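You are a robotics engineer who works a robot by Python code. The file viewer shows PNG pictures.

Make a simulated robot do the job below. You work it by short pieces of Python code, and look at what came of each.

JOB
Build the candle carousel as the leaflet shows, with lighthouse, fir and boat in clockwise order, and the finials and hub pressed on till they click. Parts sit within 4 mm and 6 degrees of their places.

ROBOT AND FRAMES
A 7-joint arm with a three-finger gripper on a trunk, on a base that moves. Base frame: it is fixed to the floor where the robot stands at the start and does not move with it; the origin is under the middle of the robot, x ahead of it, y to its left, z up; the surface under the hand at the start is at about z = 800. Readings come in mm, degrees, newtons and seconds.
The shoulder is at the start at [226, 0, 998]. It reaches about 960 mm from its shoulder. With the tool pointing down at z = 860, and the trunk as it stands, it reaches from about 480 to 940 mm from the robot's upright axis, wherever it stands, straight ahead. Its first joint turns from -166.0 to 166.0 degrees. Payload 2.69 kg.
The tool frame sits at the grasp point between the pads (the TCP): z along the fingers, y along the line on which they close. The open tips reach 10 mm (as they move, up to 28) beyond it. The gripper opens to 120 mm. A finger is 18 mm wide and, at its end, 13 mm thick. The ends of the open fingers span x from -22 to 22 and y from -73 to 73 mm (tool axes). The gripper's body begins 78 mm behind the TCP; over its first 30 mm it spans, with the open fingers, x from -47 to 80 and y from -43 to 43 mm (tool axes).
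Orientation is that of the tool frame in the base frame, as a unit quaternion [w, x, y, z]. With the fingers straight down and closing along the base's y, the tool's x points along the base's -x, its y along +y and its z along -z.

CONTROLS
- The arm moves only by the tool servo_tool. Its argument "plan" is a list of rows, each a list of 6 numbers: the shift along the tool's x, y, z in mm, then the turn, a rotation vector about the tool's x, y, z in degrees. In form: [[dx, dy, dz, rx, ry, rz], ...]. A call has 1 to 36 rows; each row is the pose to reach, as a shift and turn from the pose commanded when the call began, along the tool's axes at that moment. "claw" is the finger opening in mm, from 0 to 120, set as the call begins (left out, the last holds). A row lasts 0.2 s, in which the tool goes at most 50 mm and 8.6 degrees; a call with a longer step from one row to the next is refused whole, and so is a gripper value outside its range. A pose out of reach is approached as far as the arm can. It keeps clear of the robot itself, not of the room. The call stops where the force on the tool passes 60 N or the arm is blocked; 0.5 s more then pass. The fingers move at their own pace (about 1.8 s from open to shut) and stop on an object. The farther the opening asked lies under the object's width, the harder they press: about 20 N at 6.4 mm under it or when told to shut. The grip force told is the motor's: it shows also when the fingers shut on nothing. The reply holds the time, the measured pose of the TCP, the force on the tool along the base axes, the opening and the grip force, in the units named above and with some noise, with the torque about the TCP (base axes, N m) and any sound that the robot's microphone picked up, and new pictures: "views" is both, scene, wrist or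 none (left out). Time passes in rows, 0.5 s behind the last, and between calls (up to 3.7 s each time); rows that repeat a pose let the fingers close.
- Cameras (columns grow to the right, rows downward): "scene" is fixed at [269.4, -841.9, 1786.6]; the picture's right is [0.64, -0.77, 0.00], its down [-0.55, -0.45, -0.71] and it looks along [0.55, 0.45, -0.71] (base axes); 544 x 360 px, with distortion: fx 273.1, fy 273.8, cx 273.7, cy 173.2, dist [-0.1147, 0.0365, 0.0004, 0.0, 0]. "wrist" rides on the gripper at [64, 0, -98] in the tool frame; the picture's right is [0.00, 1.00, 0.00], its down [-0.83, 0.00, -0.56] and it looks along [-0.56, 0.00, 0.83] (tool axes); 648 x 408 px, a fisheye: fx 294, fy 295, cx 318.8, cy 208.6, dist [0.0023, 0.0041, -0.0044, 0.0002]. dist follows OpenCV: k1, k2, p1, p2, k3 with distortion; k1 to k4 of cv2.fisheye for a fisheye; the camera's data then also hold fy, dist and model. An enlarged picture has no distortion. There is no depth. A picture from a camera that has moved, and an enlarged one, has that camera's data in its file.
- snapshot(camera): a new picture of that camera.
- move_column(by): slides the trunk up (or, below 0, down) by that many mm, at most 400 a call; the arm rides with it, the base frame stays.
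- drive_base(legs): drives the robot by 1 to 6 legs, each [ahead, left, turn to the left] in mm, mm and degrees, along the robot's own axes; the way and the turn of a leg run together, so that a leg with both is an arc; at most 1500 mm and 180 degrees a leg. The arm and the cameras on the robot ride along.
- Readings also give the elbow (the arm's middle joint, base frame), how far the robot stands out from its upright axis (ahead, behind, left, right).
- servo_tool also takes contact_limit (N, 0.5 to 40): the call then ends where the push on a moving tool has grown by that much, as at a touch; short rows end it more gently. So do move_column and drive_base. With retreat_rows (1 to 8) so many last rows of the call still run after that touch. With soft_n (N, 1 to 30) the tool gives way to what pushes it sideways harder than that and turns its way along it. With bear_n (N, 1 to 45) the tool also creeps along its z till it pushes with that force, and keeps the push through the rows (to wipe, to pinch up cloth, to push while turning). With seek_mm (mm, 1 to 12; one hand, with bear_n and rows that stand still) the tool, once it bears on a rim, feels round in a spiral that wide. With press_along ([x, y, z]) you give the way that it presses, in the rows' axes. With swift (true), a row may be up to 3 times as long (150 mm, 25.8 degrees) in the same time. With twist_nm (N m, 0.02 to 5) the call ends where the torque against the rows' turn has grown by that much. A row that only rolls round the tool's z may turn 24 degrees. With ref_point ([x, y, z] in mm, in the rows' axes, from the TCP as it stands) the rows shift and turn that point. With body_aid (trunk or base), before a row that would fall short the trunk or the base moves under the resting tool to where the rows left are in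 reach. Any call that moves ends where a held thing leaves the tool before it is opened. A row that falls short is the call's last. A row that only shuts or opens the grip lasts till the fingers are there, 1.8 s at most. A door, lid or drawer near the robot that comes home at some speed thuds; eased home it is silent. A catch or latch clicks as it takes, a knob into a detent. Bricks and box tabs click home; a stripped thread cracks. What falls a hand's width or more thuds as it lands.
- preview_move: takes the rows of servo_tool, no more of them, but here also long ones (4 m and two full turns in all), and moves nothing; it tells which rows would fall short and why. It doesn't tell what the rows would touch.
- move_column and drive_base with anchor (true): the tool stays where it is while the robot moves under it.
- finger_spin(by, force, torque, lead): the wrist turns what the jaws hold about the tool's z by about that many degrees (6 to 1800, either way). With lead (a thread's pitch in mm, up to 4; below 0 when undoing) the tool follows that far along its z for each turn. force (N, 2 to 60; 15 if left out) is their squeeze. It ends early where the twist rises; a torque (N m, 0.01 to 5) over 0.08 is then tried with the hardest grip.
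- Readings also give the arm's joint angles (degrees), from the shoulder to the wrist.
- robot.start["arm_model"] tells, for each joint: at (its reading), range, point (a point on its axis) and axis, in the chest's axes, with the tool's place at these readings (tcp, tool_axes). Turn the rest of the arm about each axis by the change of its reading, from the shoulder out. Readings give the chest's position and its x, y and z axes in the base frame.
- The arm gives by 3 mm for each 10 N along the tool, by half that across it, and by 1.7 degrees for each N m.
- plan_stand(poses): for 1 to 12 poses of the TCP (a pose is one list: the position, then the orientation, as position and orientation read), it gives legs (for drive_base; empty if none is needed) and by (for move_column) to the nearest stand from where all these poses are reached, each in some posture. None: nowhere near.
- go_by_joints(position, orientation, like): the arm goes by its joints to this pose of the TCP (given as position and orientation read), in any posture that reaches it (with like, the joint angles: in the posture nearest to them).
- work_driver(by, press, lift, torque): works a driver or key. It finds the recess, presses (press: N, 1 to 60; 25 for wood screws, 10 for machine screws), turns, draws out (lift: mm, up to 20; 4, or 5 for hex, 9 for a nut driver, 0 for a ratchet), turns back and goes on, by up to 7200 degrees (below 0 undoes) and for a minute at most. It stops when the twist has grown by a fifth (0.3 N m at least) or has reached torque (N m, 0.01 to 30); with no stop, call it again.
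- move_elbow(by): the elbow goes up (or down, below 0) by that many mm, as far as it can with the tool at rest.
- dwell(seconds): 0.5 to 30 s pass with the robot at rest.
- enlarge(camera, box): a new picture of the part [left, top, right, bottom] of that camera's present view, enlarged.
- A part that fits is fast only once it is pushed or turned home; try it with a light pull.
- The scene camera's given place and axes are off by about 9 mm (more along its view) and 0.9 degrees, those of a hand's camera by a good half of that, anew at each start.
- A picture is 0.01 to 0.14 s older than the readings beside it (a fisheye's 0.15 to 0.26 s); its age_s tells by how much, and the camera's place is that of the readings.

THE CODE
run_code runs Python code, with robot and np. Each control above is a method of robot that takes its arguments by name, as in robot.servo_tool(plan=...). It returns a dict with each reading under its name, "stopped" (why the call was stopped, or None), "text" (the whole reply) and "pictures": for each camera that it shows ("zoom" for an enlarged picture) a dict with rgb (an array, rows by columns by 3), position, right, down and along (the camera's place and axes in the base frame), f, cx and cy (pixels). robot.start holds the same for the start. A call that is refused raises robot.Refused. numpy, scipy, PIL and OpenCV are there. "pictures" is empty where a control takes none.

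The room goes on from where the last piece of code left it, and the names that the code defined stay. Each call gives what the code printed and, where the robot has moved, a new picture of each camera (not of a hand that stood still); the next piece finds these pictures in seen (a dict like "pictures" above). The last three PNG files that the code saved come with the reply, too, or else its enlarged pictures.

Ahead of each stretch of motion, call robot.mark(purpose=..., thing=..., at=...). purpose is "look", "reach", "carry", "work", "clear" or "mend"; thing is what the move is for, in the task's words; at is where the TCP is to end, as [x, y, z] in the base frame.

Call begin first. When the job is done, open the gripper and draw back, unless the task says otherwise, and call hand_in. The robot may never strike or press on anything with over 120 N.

Request:
begin()

```text
The code runs in /workdir/runs/start0.
clock: 0.0
position: [573.3, 9.5, 1082.5]
orientation: [0.0, 0.0, 1.0, 0.0]
wrist_force: [-0.6, 0.1, 0.1]
torque: [-0.02, 0.0, 0.01]
gripper_width: 120.0
grip_force: 0.1
joint angles: [65.3, 118.5, -56.1, 109.7, -49.9, 107.5, -120.3]
elbow: [383.2, -265.3, 1185.3]
trunk travel left (down, up): [-575.0, 38.0]
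robot x, y, heading: [1.1, 2.5, -0.2]
stands out: [624.0, 306.0, 306.0, 337.0]
chest position: [126.8, 1.4, 997.5]
chest axes: [[1.0, 0.0, 0.0], [0.0, 1.0, 0.0], [0.0, 0.0, 1.0]]
at 0 s; pictures: scene, wrist
```

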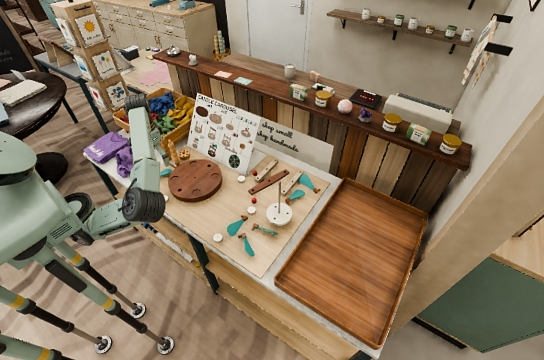

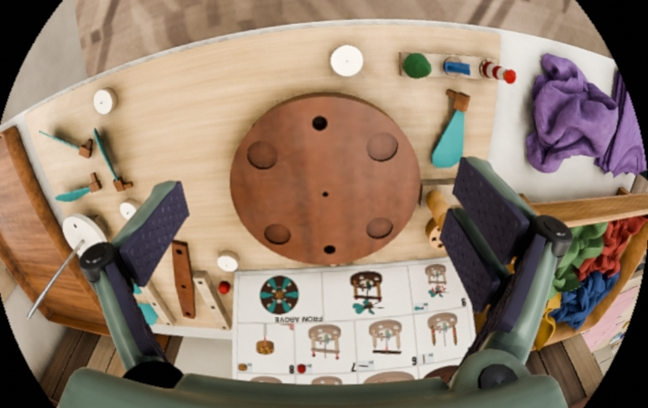

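```python
from PIL import Image
import cv2, json
print(robot.start.keys())
print(robot.start['arm_model'])
for k,v in robot.start['pictures'].items():
    print(k,{a:b for a,b in v.items() if a!='rgb'})
r=robot.enlarge(camera='scene',box=[180,85,270,180])
print(r['text'])
p=r['pictures']['zoom']; print(p['rgb'].shape, {a:b for a,b in p.items() if a!='rgb'})
Image.fromarray(p['rgb']).save('z1.png')
r=robot.enlarge(camera='scene',box=[200,140,330,270])
Image.fromarray(r['pictures']['zoom']['rgb']).save('z2.png')
r=robot.enlarge(camera='wrist',box=[220,255,480,390])
Image.fromarray(r['pictures']['zoom']['rgb'][::-1,::-1]).save('z3.png')
```

```text
dict_keys(['stopped', 'text', 'clock', 'position', 'orientation', 'wrist_force', 'torque', 'gripper_width', 'grip_force', 'joint angles', 'elbow', 'trunk travel left (down, up)', 'robot x, y, heading', 'stands out', 'chest position', 'chest axes', 'pictures', 'arm_model'])
{'at': [65.31, 118.52, -56.08, 109.68, -49.87, 107.49, -120.33], 'range': [[-164.0, 164.0], [-66.0, 124.0], [-147.0, 147.0], [2.0, 147.0], [-164.0, 164.0], [-115.0, 115.0], [-172.0, 172.0]], 'point': [[100.0, 0.0, 100.0], [100.0, 0.0, 0.0], [139.6, -86.2, 51.6], [254.8, -266.6, 189.2], [330.1, -191.3, 245.5], [448.0, 10.2, 319.2], [448.0, 10.2, 249.2]], 'axis': [[0.0, 0.0, -1.0], [-0.9085, -0.4178, 0.0], [0.3671, -0.7983, 0.4775], [-0.6725, 0.1268, 0.7291], [0.4815, 0.8232, 0.3009], [-0.8632, 0.5049, -0.0001], [0.0002, 0.0002, -1.0]], 'slides': [False, False, False, False, False, False, False], 'tcp': [448.0, 10.3, 83.8], 'tool_axes': [[-1.0, -0.0001, -0.0002], [-0.0001, 1.0, 0.0002], [0.0002, 0.0002, -1.0]]}
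scene {'position': array([ 269.4, -841.9, 1786.6]), 'right': array([ 0.6361, -0.7716,  0.    ]), 'down': array([-0.5455, -0.4498, -0.7072]), 'along': array([ 0.5456,  0.4499, -0.7071]), 'f': 273.1, 'cx': 273.7, 'cy': 173.2, 'fy': 273.8, 'dist': array([-0.1147,  0.0365,  0.0004,  0.    ,  0.    ]), 'model': 'radial', 'age_s': 0.051}
wrist {'position': array([ 510.2,   10.3, 1180. ]), 'right': array([-5.2e-03,  1.0e+00,  3.0e-04]), 'down': array([0.8313, 0.0041, 0.5558]), 'along': array([ 0.5558,  0.0032, -0.8313]), 'f': 294.0, 'cx': 318.8, 'cy': 208.6, 'fy': 295.0, 'dist': array([ 0.0023,  0.0041, -0.0044,  0.0002]), 'model': 'fisheye', 'age_s': 0.187}
3.69 times; it has an f, cx and cy of its own
(358, 544, 3) {'position': array([ 269.4, -841.9, 1786.6]), 'right': array([ 0.6361, -0.7716,  0.    ]), 'down': array([-0.5455, -0.4498, -0.7072]), 'along': array([ 0.5456,  0.4499, -0.7071]), 'f': 1008.3, 'cx': 456.1, 'cy': 333.1, 'age_s': 0.051}
at 0 s; pictures: z1.png, z2.png, z3.png
```

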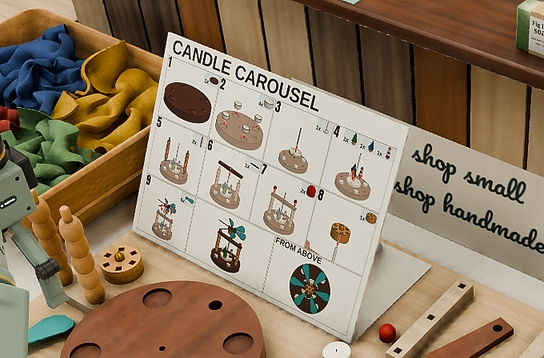

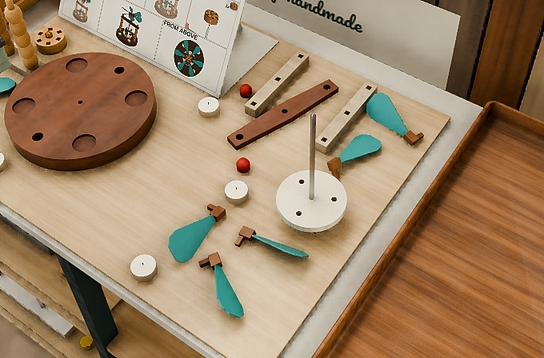

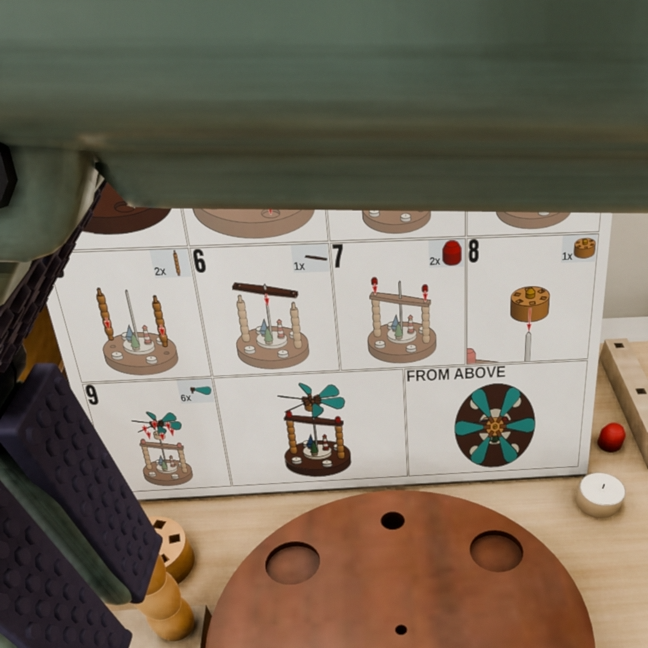

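```python
def Z(cam,box,name=None,rot=False,scale=1):
    r=robot.enlarge(camera=cam,box=[float(b) for b in box]); p=r['pictures']['zoom']
    if name:
        im=p['rgb'][::-1,::-1] if rot else p['rgb']
        if scale!=1: im=cv2.resize(im,None,fx=scale,fy=scale,interpolation=cv2.INTER_CUBIC)
        Image.fromarray(im).save(name)
    return p
p=Z('scene',[190,92,235,135],'z1.png',scale=2)
p=Z('scene',[218,105,263,148],'z2.png',scale=2)
p=Z('scene',[185,120,255,175],'z3.png',scale=2)
```

```text
at 0 s; pictures: z1.png, z2.png, z3.png
```

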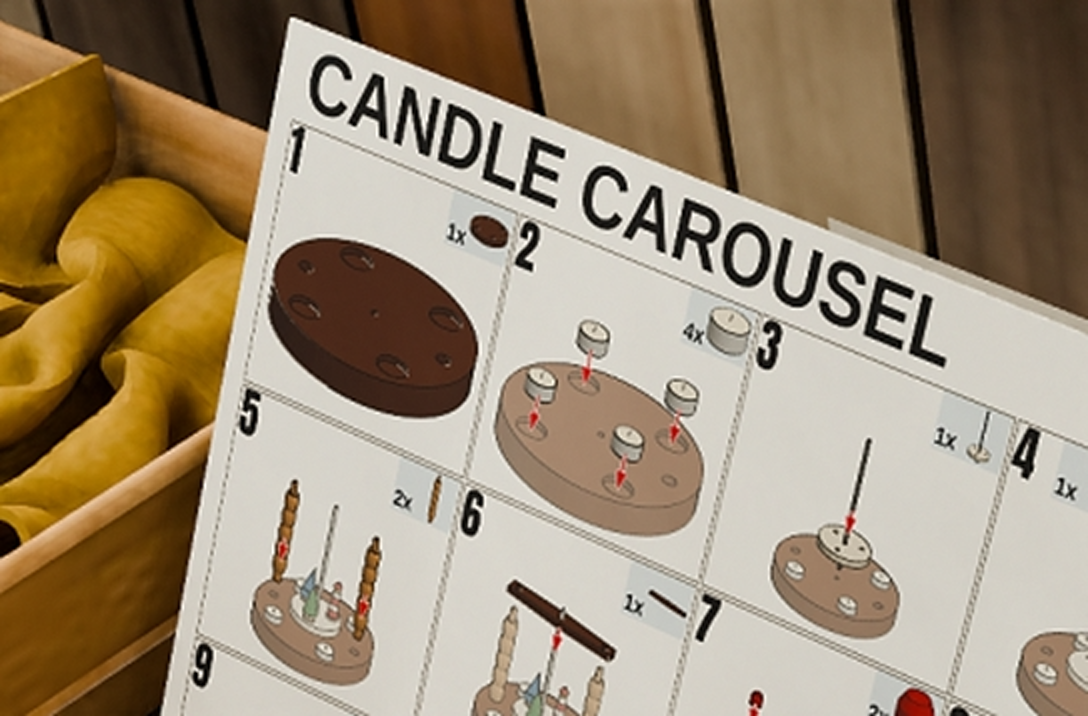

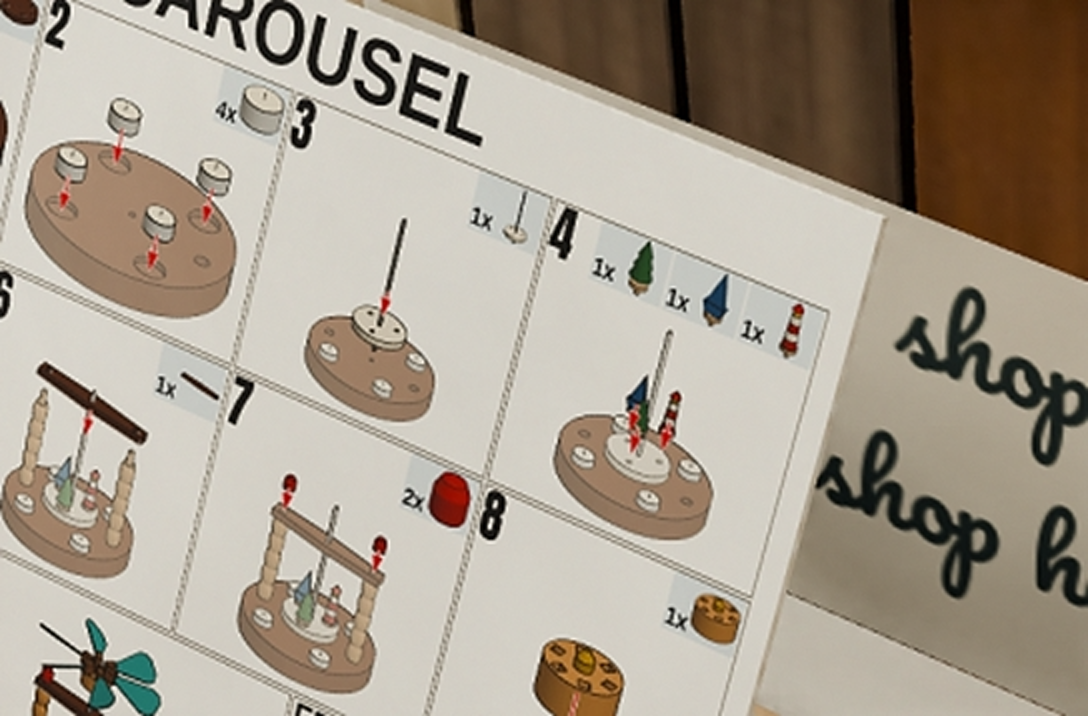

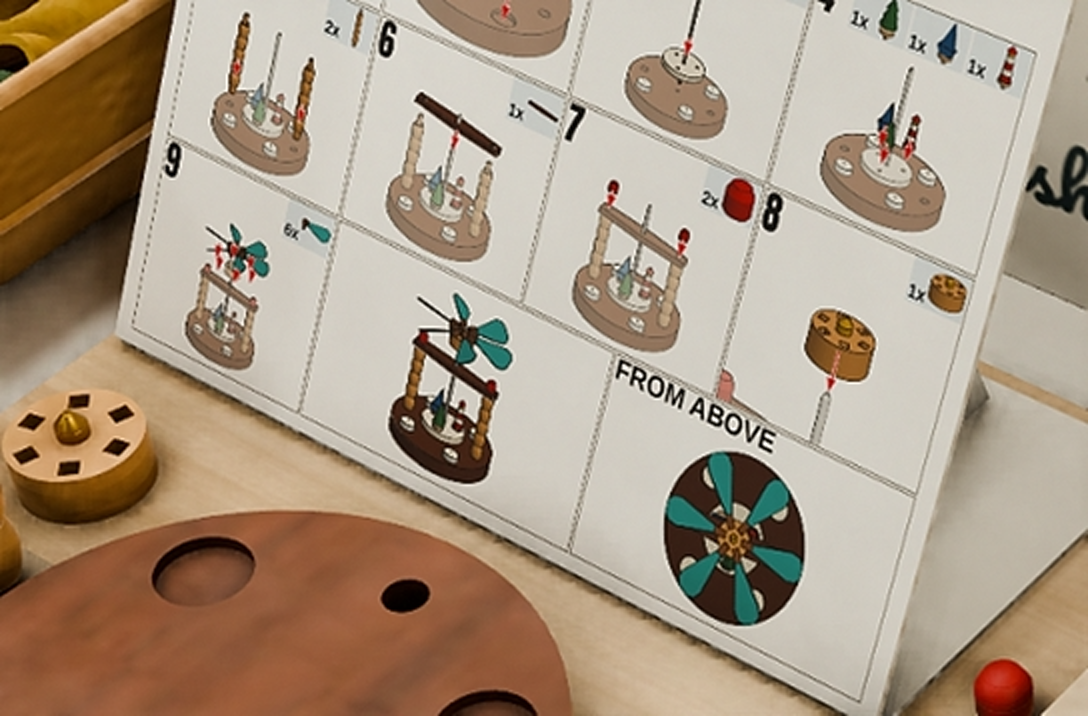

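```python
p=Z('wrist',[235,260,395,385],'z1.png',rot=True,scale=1.5)
p=Z('wrist',[335,255,475,385],'z2.png',rot=True,scale=1.5)
p=Z('wrist',[385,30,535,180],'z3.png',rot=True,scale=1.5)
```

```text
at 0 s; pictures: z1.png, z2.png, z3.png
```

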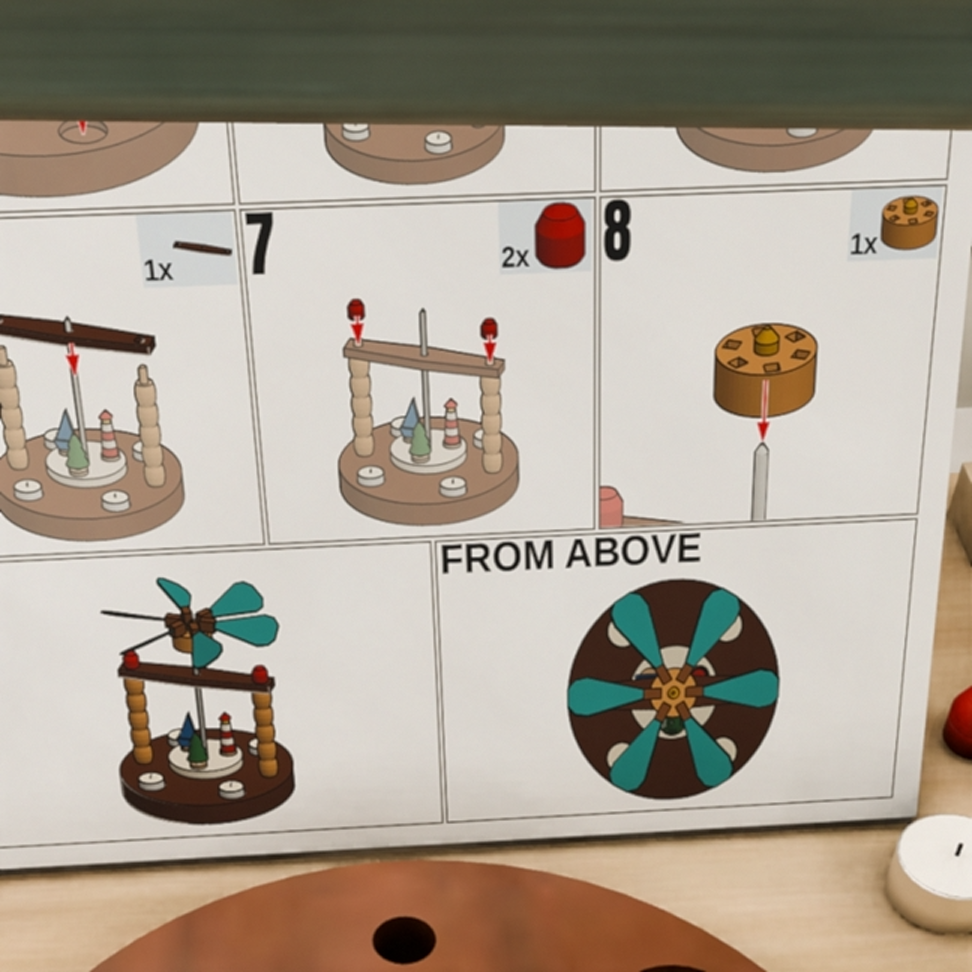

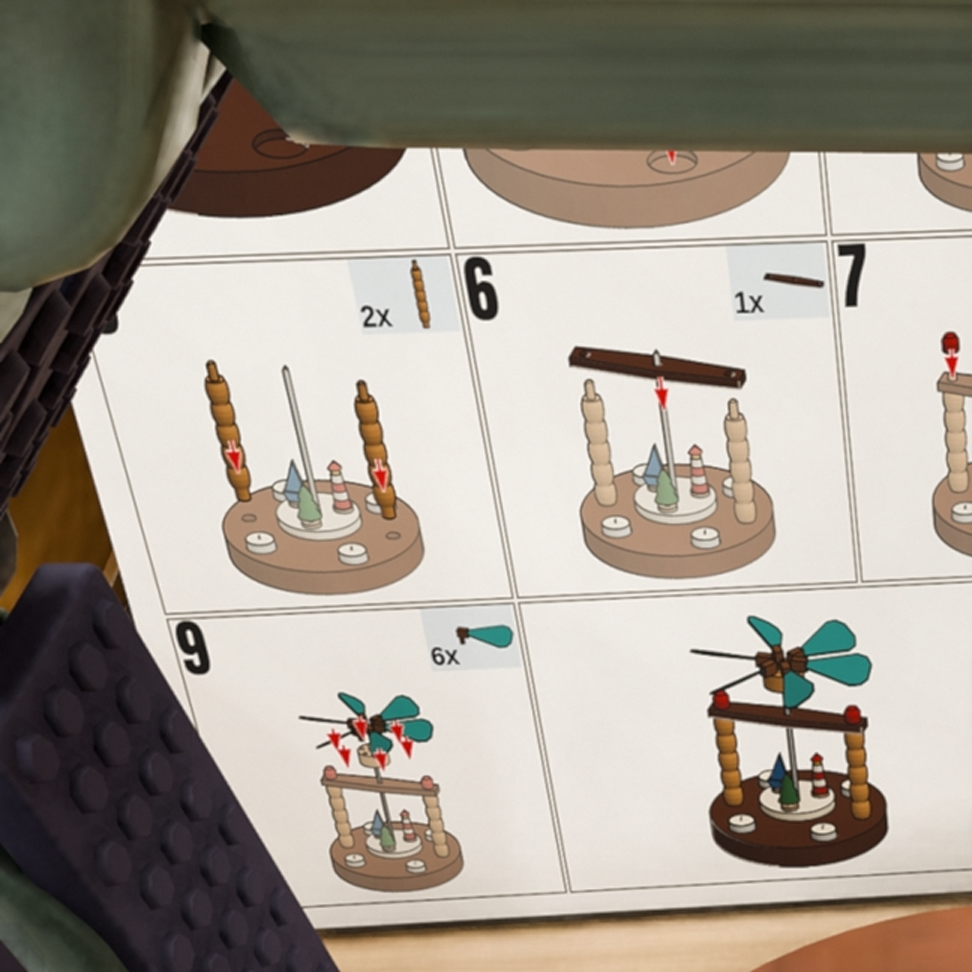

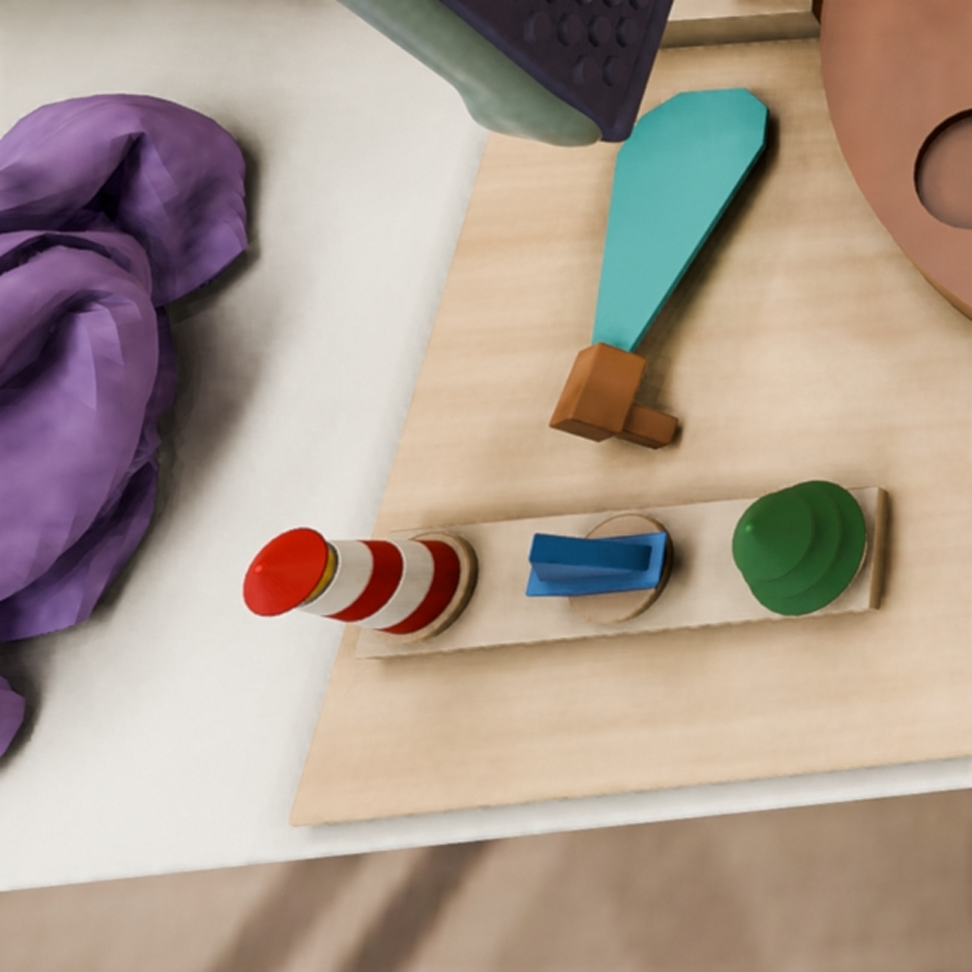

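```python
p=Z('wrist',[20,70,170,220],'z1.png',rot=True,scale=1.5); print({a:b for a,b in p.items() if a!='rgb'})
p=Z('wrist',[90,190,250,340],'z2.png',rot=True,scale=1.5)
p=Z('wrist',[220,40,440,280],'z3.png',rot=True,scale=1.5)
```

```text
{'position': array([ 510.2,   10.3, 1180. ]), 'right': array([-5.2e-03,  1.0e+00,  3.0e-04]), 'down': array([0.8313, 0.0041, 0.5558]), 'along': array([ 0.5558,  0.0032, -0.8313]), 'f': 493.5, 'cx': 921.2, 'cy': 521.7, 'age_s': 0.187}
at 0 s; pictures: z1.png, z2.png, z3.png
```

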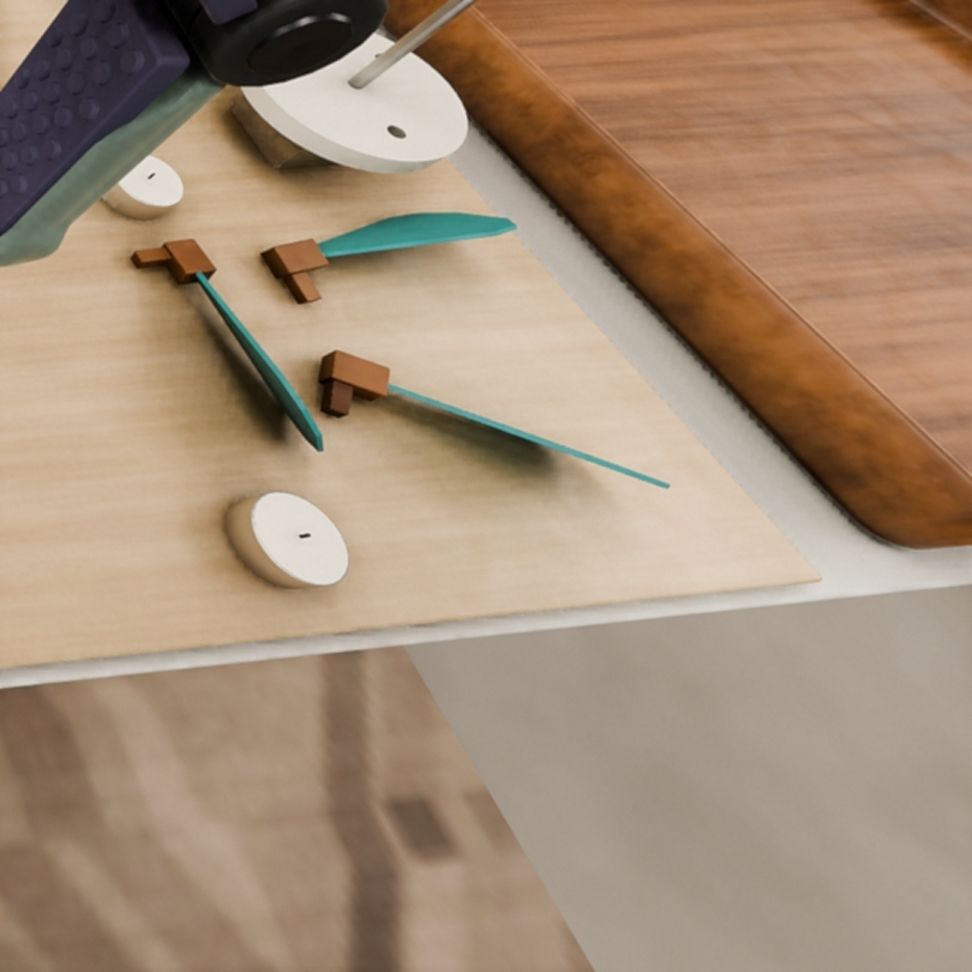

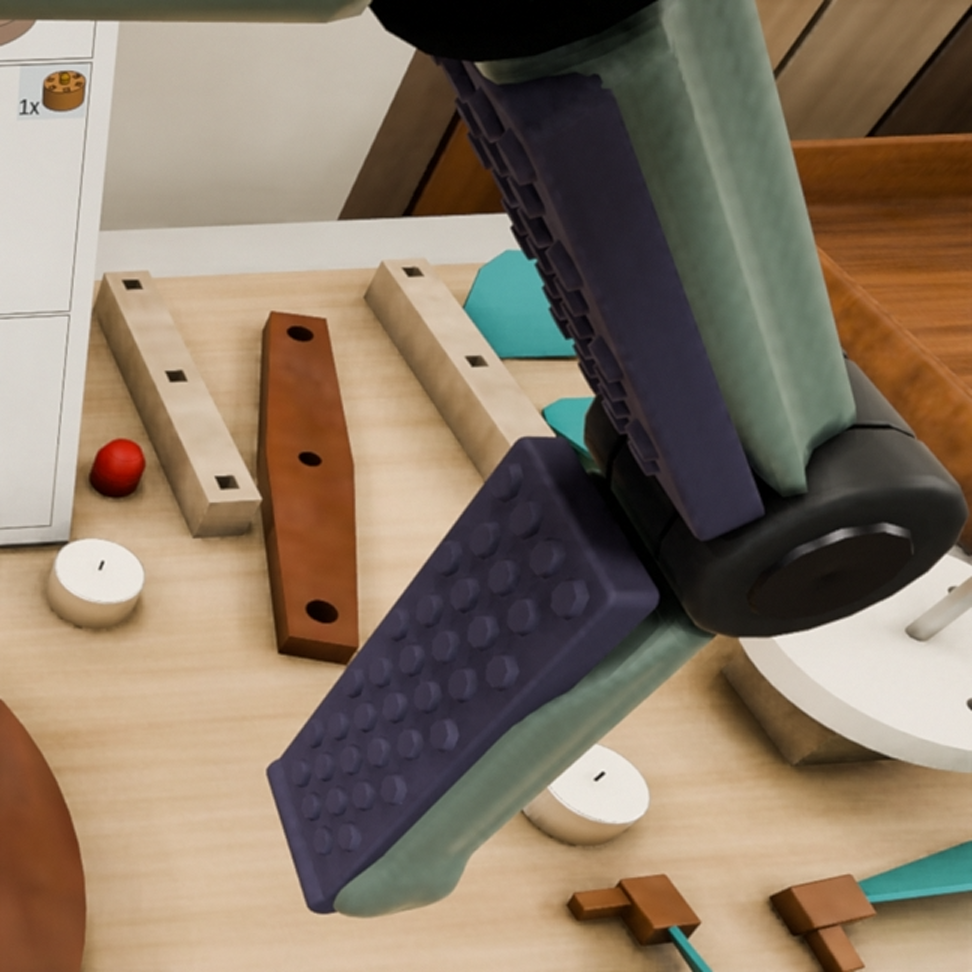

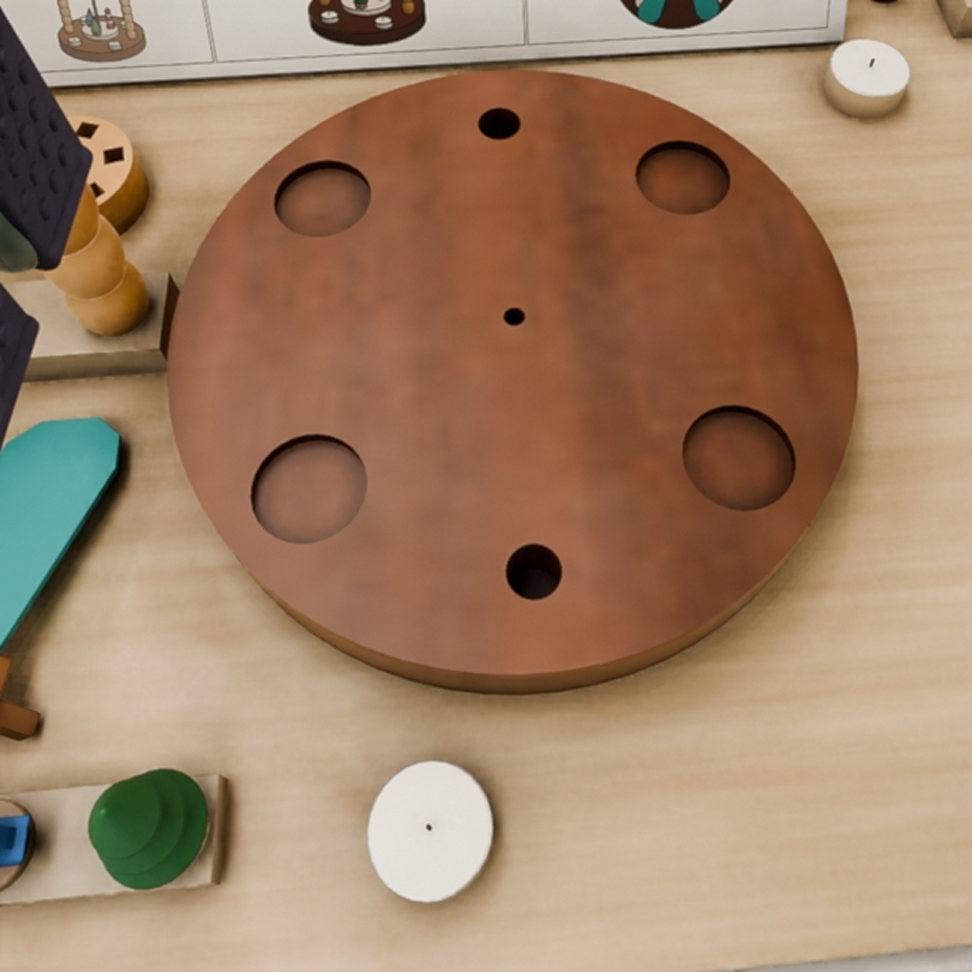

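```python
p=Z('scene',[215,205,290,265],'z1.png',scale=2)
p=Z('scene',[240,150,325,230],'z2.png',scale=2)
p=Z('scene',[150,130,230,205],'z3.png',scale=2)
```

```text
at 0 s; pictures: z1.png, z2.png, z3.png
```

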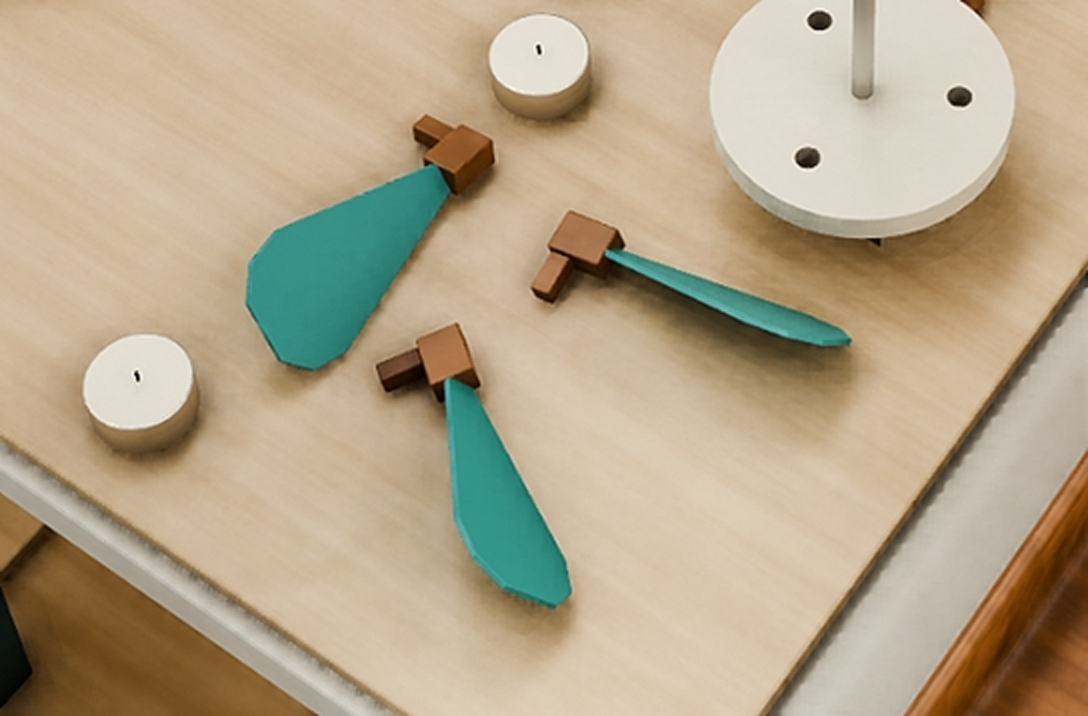

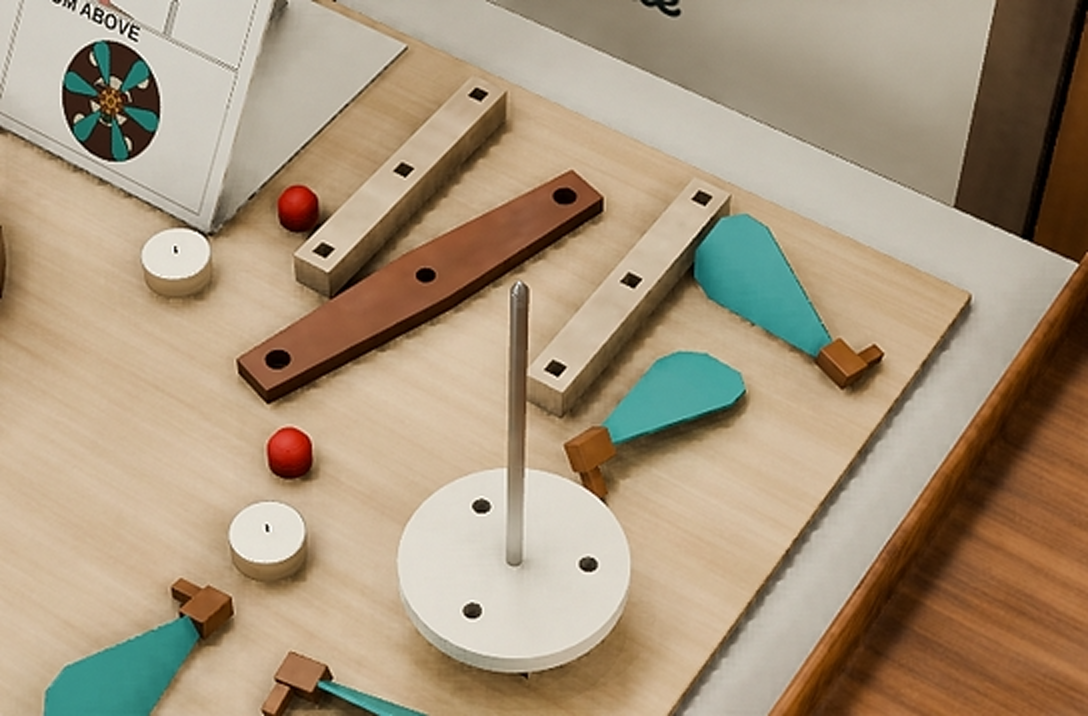

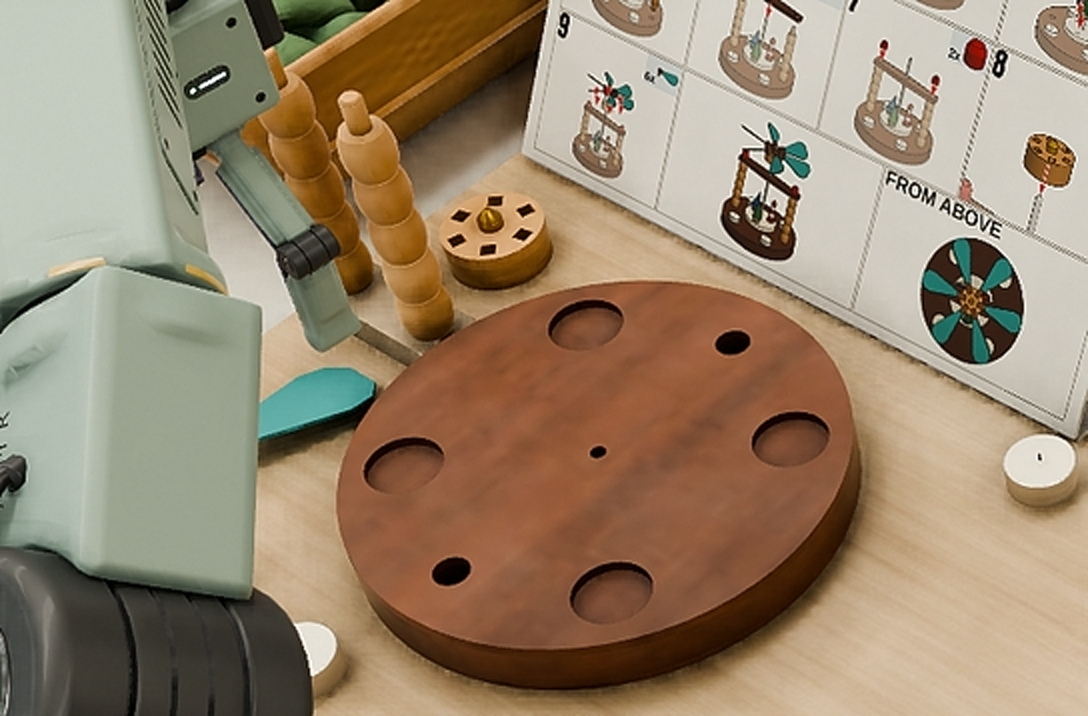

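```python
for i in range(3):
    r=robot.snapshot(camera='wrist')
    print(r.keys(), r['text'])
    p=r['pictures']['wrist']; print({a:b for a,b in p.items() if a!='rgb'})
print(robot.start['text'])
print(robot.start['orientation'],robot.start['position'])
print([m for m in dir(robot) if not m.startswith('_')])
r=robot.preview_move(plan=[[0,0,100,0,0,0]]); print(r)
```

```text
dict_keys(['stopped', 'text', 'taken', 'pictures']) taken
{'position': array([ 510.2,   10.3, 1180. ]), 'right': array([-5.2e-03,  1.0e+00,  3.0e-04]), 'down': array([0.8313, 0.0041, 0.5558]), 'along': array([ 0.5558,  0.0032, -0.8313]), 'f': 294.0, 'cx': 318.8, 'cy': 208.6, 'fy': 295.0, 'dist': array([ 0.0023,  0.0041, -0.0044,  0.0002]), 'model': 'fisheye', 'age_s': 0.187}
dict_keys(['stopped', 'text', 'taken', 'pictures']) taken
{'position': array([ 510.2,   10.3, 1180. ]), 'right': array([-5.2e-03,  1.0e+00,  3.0e-04]), 'down': array([0.8313, 0.0041, 0.5558]), 'along': array([ 0.5558,  0.0032, -0.8313]), 'f': 294.0, 'cx': 318.8, 'cy': 208.6, 'fy': 295.0, 'dist': array([ 0.0023,  0.0041, -0.0044,  0.0002]), 'model': 'fisheye', 'age_s': 0.187}
dict_keys(['stopped', 'text', 'taken', 'pictures']) taken
{'position': array([ 510.2,   10.3, 1180. ]), 'right': array([-5.2e-03,  1.0e+00,  3.0e-04]), 'down': array([0.8313, 0.0041, 0.5558]), 'along': array([ 0.5558,  0.0032, -0.8313]), 'f': 294.0, 'cx': 318.8, 'cy': 208.6, 'fy': 295.0, 'dist': array([ 0.0023,  0.0041, -0.0044,  0.0002]), 'model': 'fisheye', 'age_s': 0.187}
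clock: 0.0
position: [573.3, 9.5, 1082.5]
orientation: [0.0, 0.0, 1.0, 0.0]
wrist_force: [-0.6, 0.1, 0.1]
torque: [-0.02, 0.0, 0.01]
gripper_width: 120.0
grip_force: 0.1
joint angles: [65.3, 118.5, -56.1, 109.7, -49.9, 107.5, -120.3]
elbow: [383.2, -265.3, 1185.3]
trunk travel left (down, up): [-575.0, 38.0]
robot x, y, heading: [1.1, 2.5, -0.2]
stands out: [624.0, 306.0, 306.0, 337.0]
chest position: [126.8, 1.4, 997.5]
chest axes: [[1.0, 0.0, 0.0], [0.0, 1.0, 0.0], [0.0, 0.0, 1.0]]
[0.0, 0.0, 1.0, 0.0] [573.3, 9.5, 1082.5]
['Refused', 'start']
{'stopped': None, 'text': 'every row is in reach', 'every row is in reach': '', 'pictures': {}}
at 0 s; pictures: scene, wrist
```

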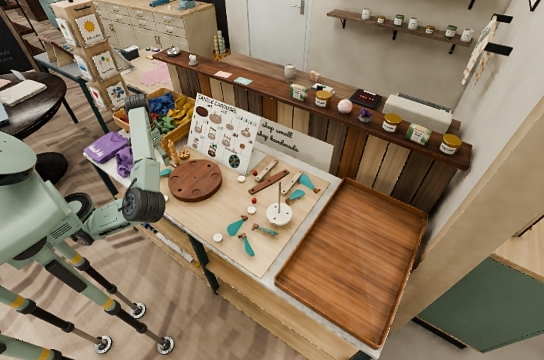

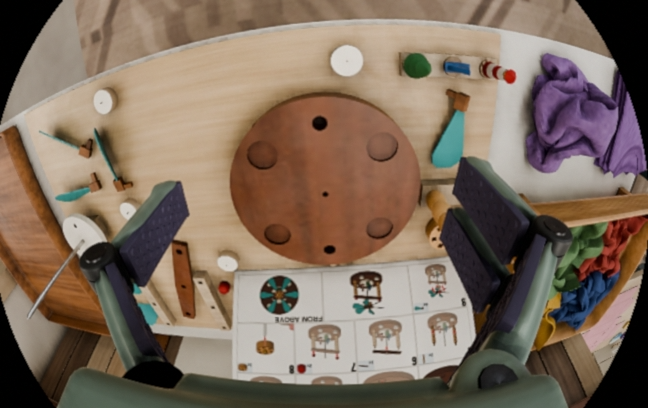

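```python
from scipy.spatial.transform import Rotation as Rot
from scipy.optimize import least_squares
import scipy.ndimage as ndi, pickle
np.set_printoptions(precision=2,suppress=True,linewidth=160)
A=lambda *a: np.array(a,float)
def nrm(v): v=np.array(v,float); return v/np.linalg.norm(v)
def camR(p):
    R=np.stack([p['right'],p['down'],p['along']],1); u,s,vt=np.linalg.svd(R); return u@vt
def proj(p,P):
    P=np.atleast_2d(P); q=(P-p['position'])@camR(p)
    x=q[:,0]/q[:,2]; y=q[:,1]/q[:,2]; m=p.get('model')
    if m=='fisheye':
        rr=np.hypot(q[:,0],q[:,1]); th=np.arctan2(rr,q[:,2]); k=p['dist']
        td=th*(1+k[0]*th**2+k[1]*th**4+k[2]*th**6+k[3]*th**8); x=q[:,0]/np.maximum(rr,1e-9)*td; y=q[:,1]/np.maximum(rr,1e-9)*td
    elif m=='radial':
        k=p['dist']; r2=x*x+y*y; s=1+k[0]*r2+k[1]*r2**2+k[4]*r2**3
        x,y=x*s+2*k[2]*x*y+k[3]*(r2+2*x*x), y*s+k[2]*(r2+2*y*y)+2*k[3]*x*y
    return np.stack([p['f']*x+p['cx'],p.get('fy',p['f'])*y+p['cy']],1)
def rayc(p,uv):
    uv=np.atleast_2d(np.array(uv,float)); m=p.get('model')
    K=np.array([[p['f'],0,p['cx']],[0,p.get('fy',p['f']),p['cy']],[0,0,1]])
    if m=='fisheye': xy=cv2.fisheye.undistortPoints(uv[:,None],K,np.array(p['dist'],float))[:,0]
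    elif m=='radial': xy=cv2.undistortPoints(uv[:,None],K,np.array(p['dist'],float))[:,0]
    else: xy=(uv-[p['cx'],p['cy']])/p['f']
    d=np.c_[xy,np.ones(len(xy))]; return d/np.linalg.norm(d,axis=1)[:,None]
def ray(p,uv): return rayc(p,uv)@camR(p).T
def onz(p,uv,z):
    d=ray(p,uv); t=(z-p['position'][2])/d[:,2]; return p['position']+d*t[:,None]
def tri(obs):
    M=np.zeros((3,3)); b=np.zeros(3); L=[]
    for p,uv in obs:
        d=ray(p,uv)[0]; Q=np.eye(3)-np.outer(d,d); M+=Q; b+=Q@p['position']; L.append((Q,p['position']))
    X=np.linalg.solve(M,b); return X,[round(float(np.linalg.norm(Q@(X-c))),2) for Q,c in L]
S0=robot.start['pictures']['scene']; W0=robot.start['pictures']['wrist']
zs=Z('scene',[150,130,230,205]); zw=Z('wrist',[220,40,440,280])
s=lambda u,v:((u+.5)/2-.5,(v+.5)/2-.5)
w=lambda u,v:(647-((u+.5)/1.5-.5),647-((v+.5)/1.5-.5))
for n,a,b in [('c',(597,452),(514,316)),('near',(451,571),(533,572)),('far',(732,342),(499,123)),('fl',(585,325),(322,198)),('fr',(790,439),(683,177)),('nl',(403,465),(309,488)),('nr',(611,591),(738,457)),('wick',(1040,461),(870,67))]:
    print(n,tri([(zs,s(*a)),(zw,w(*b))]))
```

```text
c (array([716.21,  20.95, 854.61]), [8.83, 8.83])
near (array([618.46,  11.45, 858.58]), [8.55, 8.55])
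far (array([815.46,  30.57, 851.64]), [9.08, 9.08])
fl (array([774.6 , 102.29, 851.01]), [9.03, 9.03])
fr (array([785.5 , -47.34, 852.56]), [9.24, 9.24])
nl (array([645.99,  86.58, 859.66]), [8.77, 8.77])
nr (array([659.76, -57.81, 856.04]), [9.17, 9.17])
wick (array([ 866.94, -143.99,  834.76]), [9.2, 9.2])
at 0 s; pictures: 022_zoom.png, 023_zoom.png
```

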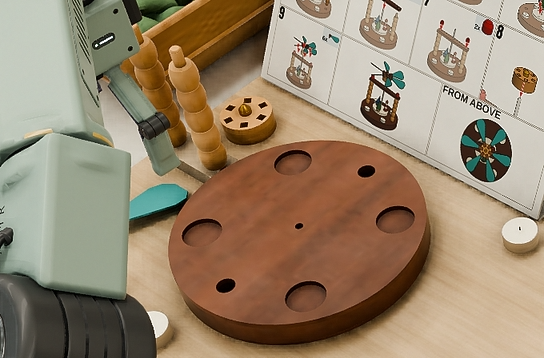

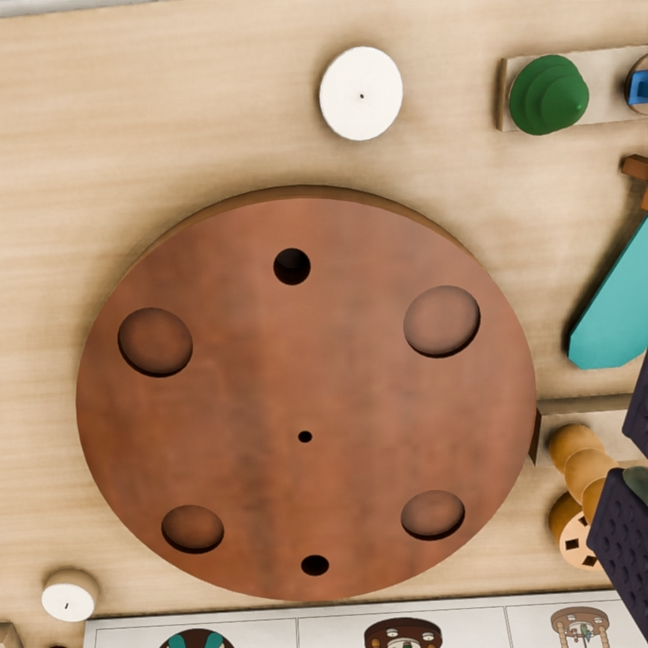

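```python
import time
t=time.time(); p=Z('wrist',[280,150,380,250]); print(time.time()-t, p['rgb'].shape,p['f'])
t=time.time(); p=Z('wrist',[280,150,330,200]); print(time.time()-t, p['rgb'].shape,p['f'])
t=time.time(); p=Z('scene',[180,150,270,210]); print(time.time()-t, p['rgb'].shape,p['f'])
import os; print(os.cpu_count())
Image.fromarray(np.zeros((8,8,3),np.uint8)).save('z1.png')
```

```text
1.5271213054656982 (648, 648, 3) 1859.5
1.4778738021850586 (648, 648, 3) 2417.3
0.7671215534210205 (358, 544, 3) 1610.3
2
at 0 s; pictures: z1.png
```

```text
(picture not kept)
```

```python
VIEWS=[]
def q2R(q): return Rot.from_quat([q[1],q[2],q[3],q[0]]).as_matrix()
def R2q(R): q=Rot.from_matrix(R).as_quat(); return [q[3],q[0],q[1],q[2]]
class View:
    def __init__(s,cam,full,read=None,name=''):
        s.cam=cam; s.full=full; s.read={k:v for k,v in (read or {}).items() if k not in('pictures',)}; s.z=[]; s.name=name; s.id=len(VIEWS); VIEWS.append(s)
        s.R=camR(full); s.t=np.array(full['position'],float)   # best estimate of pose (refined later)
        s.R0=s.R.copy(); s.t0=s.t.copy()
    def pic(s,p=None):
        p=dict(p if p is not None else s.full); p['position']=s.t; p['right'],p['down'],p['along']=s.R.T; return p
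    def zoom(s,box):
        H,W=s.full['rgb'].shape[:2]
        box=[max(0,box[0]),max(0,box[1]),min(W,box[2]),min(H,box[3])]
        p=Z(s.cam,box); s.z.append(p); return s.pic(p)
    def zat(s,P,h):
        P=np.array(P,float); pts=P+h*np.array([[1,0,0],[-1,0,0],[0,1,0],[0,-1,0],[0,0,1],[0,0,-1]])
        uv=proj(s.pic(),np.r_[pts,P+h*np.array([s.R[:,0],-s.R[:,0],s.R[:,1],-s.R[:,1]])]); lo=uv.min(0); hi=uv.max(0); c=(lo+hi)/2; d=np.maximum((hi-lo)/2,14)
        return s.zoom([*(c-d),*(c+d)])
    def best(s,pts):
        b=None
        for p in s.z:
            pp=s.pic(p); uv=proj(pp,pts); H,W=p['rgb'].shape[:2]
            if (uv>1).all() and (uv[:,0]<W-2).all() and (uv[:,1]<H-2).all() and (b is None or p['f']>b['f']): b=pp
        return b
def samp(p,pts):
    sh=pts.shape[:-1]; uv=proj(p,pts.reshape(-1,3))
    return np.stack([ndi.map_coordinates(p['rgb'][...,c].astype(float),[uv[:,1],uv[:,0]],order=1,mode='constant') for c in range(3)],-1).reshape(*sh,3)
def ortho(v,c,z,hx,hy=None,res=0.25):
    # picture with +x up and +y left
    hy=hy or hx
    xs=c[0]+hx-np.arange(int(2*hx/res))*res; ys=c[1]+hy-np.arange(int(2*hy/res))*res
    X,Y=np.meshgrid(xs,ys,indexing='ij'); pts=np.stack([X,Y,np.full_like(X,z)],-1).reshape(-1,3)
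    out=np.zeros((len(pts),3),np.uint8)
    for p in [v.full]+sorted(v.z,key=lambda p:p['f']):
        pp=v.pic(p); uv=proj(pp,pts); H,W=p['rgb'].shape[:2]
        ok=(uv>0).all(1)&(uv[:,0]<W-1)&(uv[:,1]<H-1)&(((pts-v.t)@v.R[:,2])>0)
        if ok.any():
            im=cv2.remap(p['rgb'],uv[:,0].reshape(X.shape).astype(np.float32),uv[:,1].reshape(X.shape).astype(np.float32),cv2.INTER_CUBIC).reshape(-1,3)
            out[ok]=im[ok]
    return out.reshape(*X.shape,3)
def grid(im,c,hx,hy,res,step=50):
    im=np.ascontiguousarray(im); ov=im.copy()
    for x in np.arange(np.ceil((c[0]-hx)/step)*step,c[0]+hx,step):
        r=int(round((c[0]+hx-x)/res)); cv2.line(ov,(0,r),(im.shape[1],r),(0,0,255),1); cv2.putText(im,'%d'%x,(2,r-2),0,.4,(0,0,255),1);cv2.putText(ov,'%d'%x,(2,r-2),0,.4,(0,0,255),1)
    for y in np.arange(np.ceil((c[1]-hy)/step)*step,c[1]+hy,step):
        k=int(round((c[1]+hy-y)/res)); cv2.line(ov,(k,0),(k,im.shape[0]),(0,0,255),1); cv2.putText(im,'%d'%y,(k+2,12),0,.4,(0,0,255),1);cv2.putText(ov,'%d'%y,(k+2,12),0,.4,(0,0,255),1)
    return cv2.addWeighted(im,.7,ov,.3,0)
def save(im,n): Image.fromarray(np.ascontiguousarray(im)).save(n)
VS=View('scene',S0,name='scene0'); V0=View('wrist',W0,robot.start,'start')
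for l in range(150,330,55):
    for t in range(125,270,36): VS.zoom([l-5,t-4,l+60,t+40])
for l in range(20,540,85):
    for t in range(20,330,80): V0.zoom([l-8,t-8,l+93,t+88])
c=(760,-130)
save(grid(ortho(V0,c,810,280,440,0.7),c,280,440,0.7),'z1.png')
save(grid(ortho(VS,c,810,280,440,0.7),c,280,440,0.7),'z2.png')
```

```text
at 0 s; pictures: z1.png, z2.png
```

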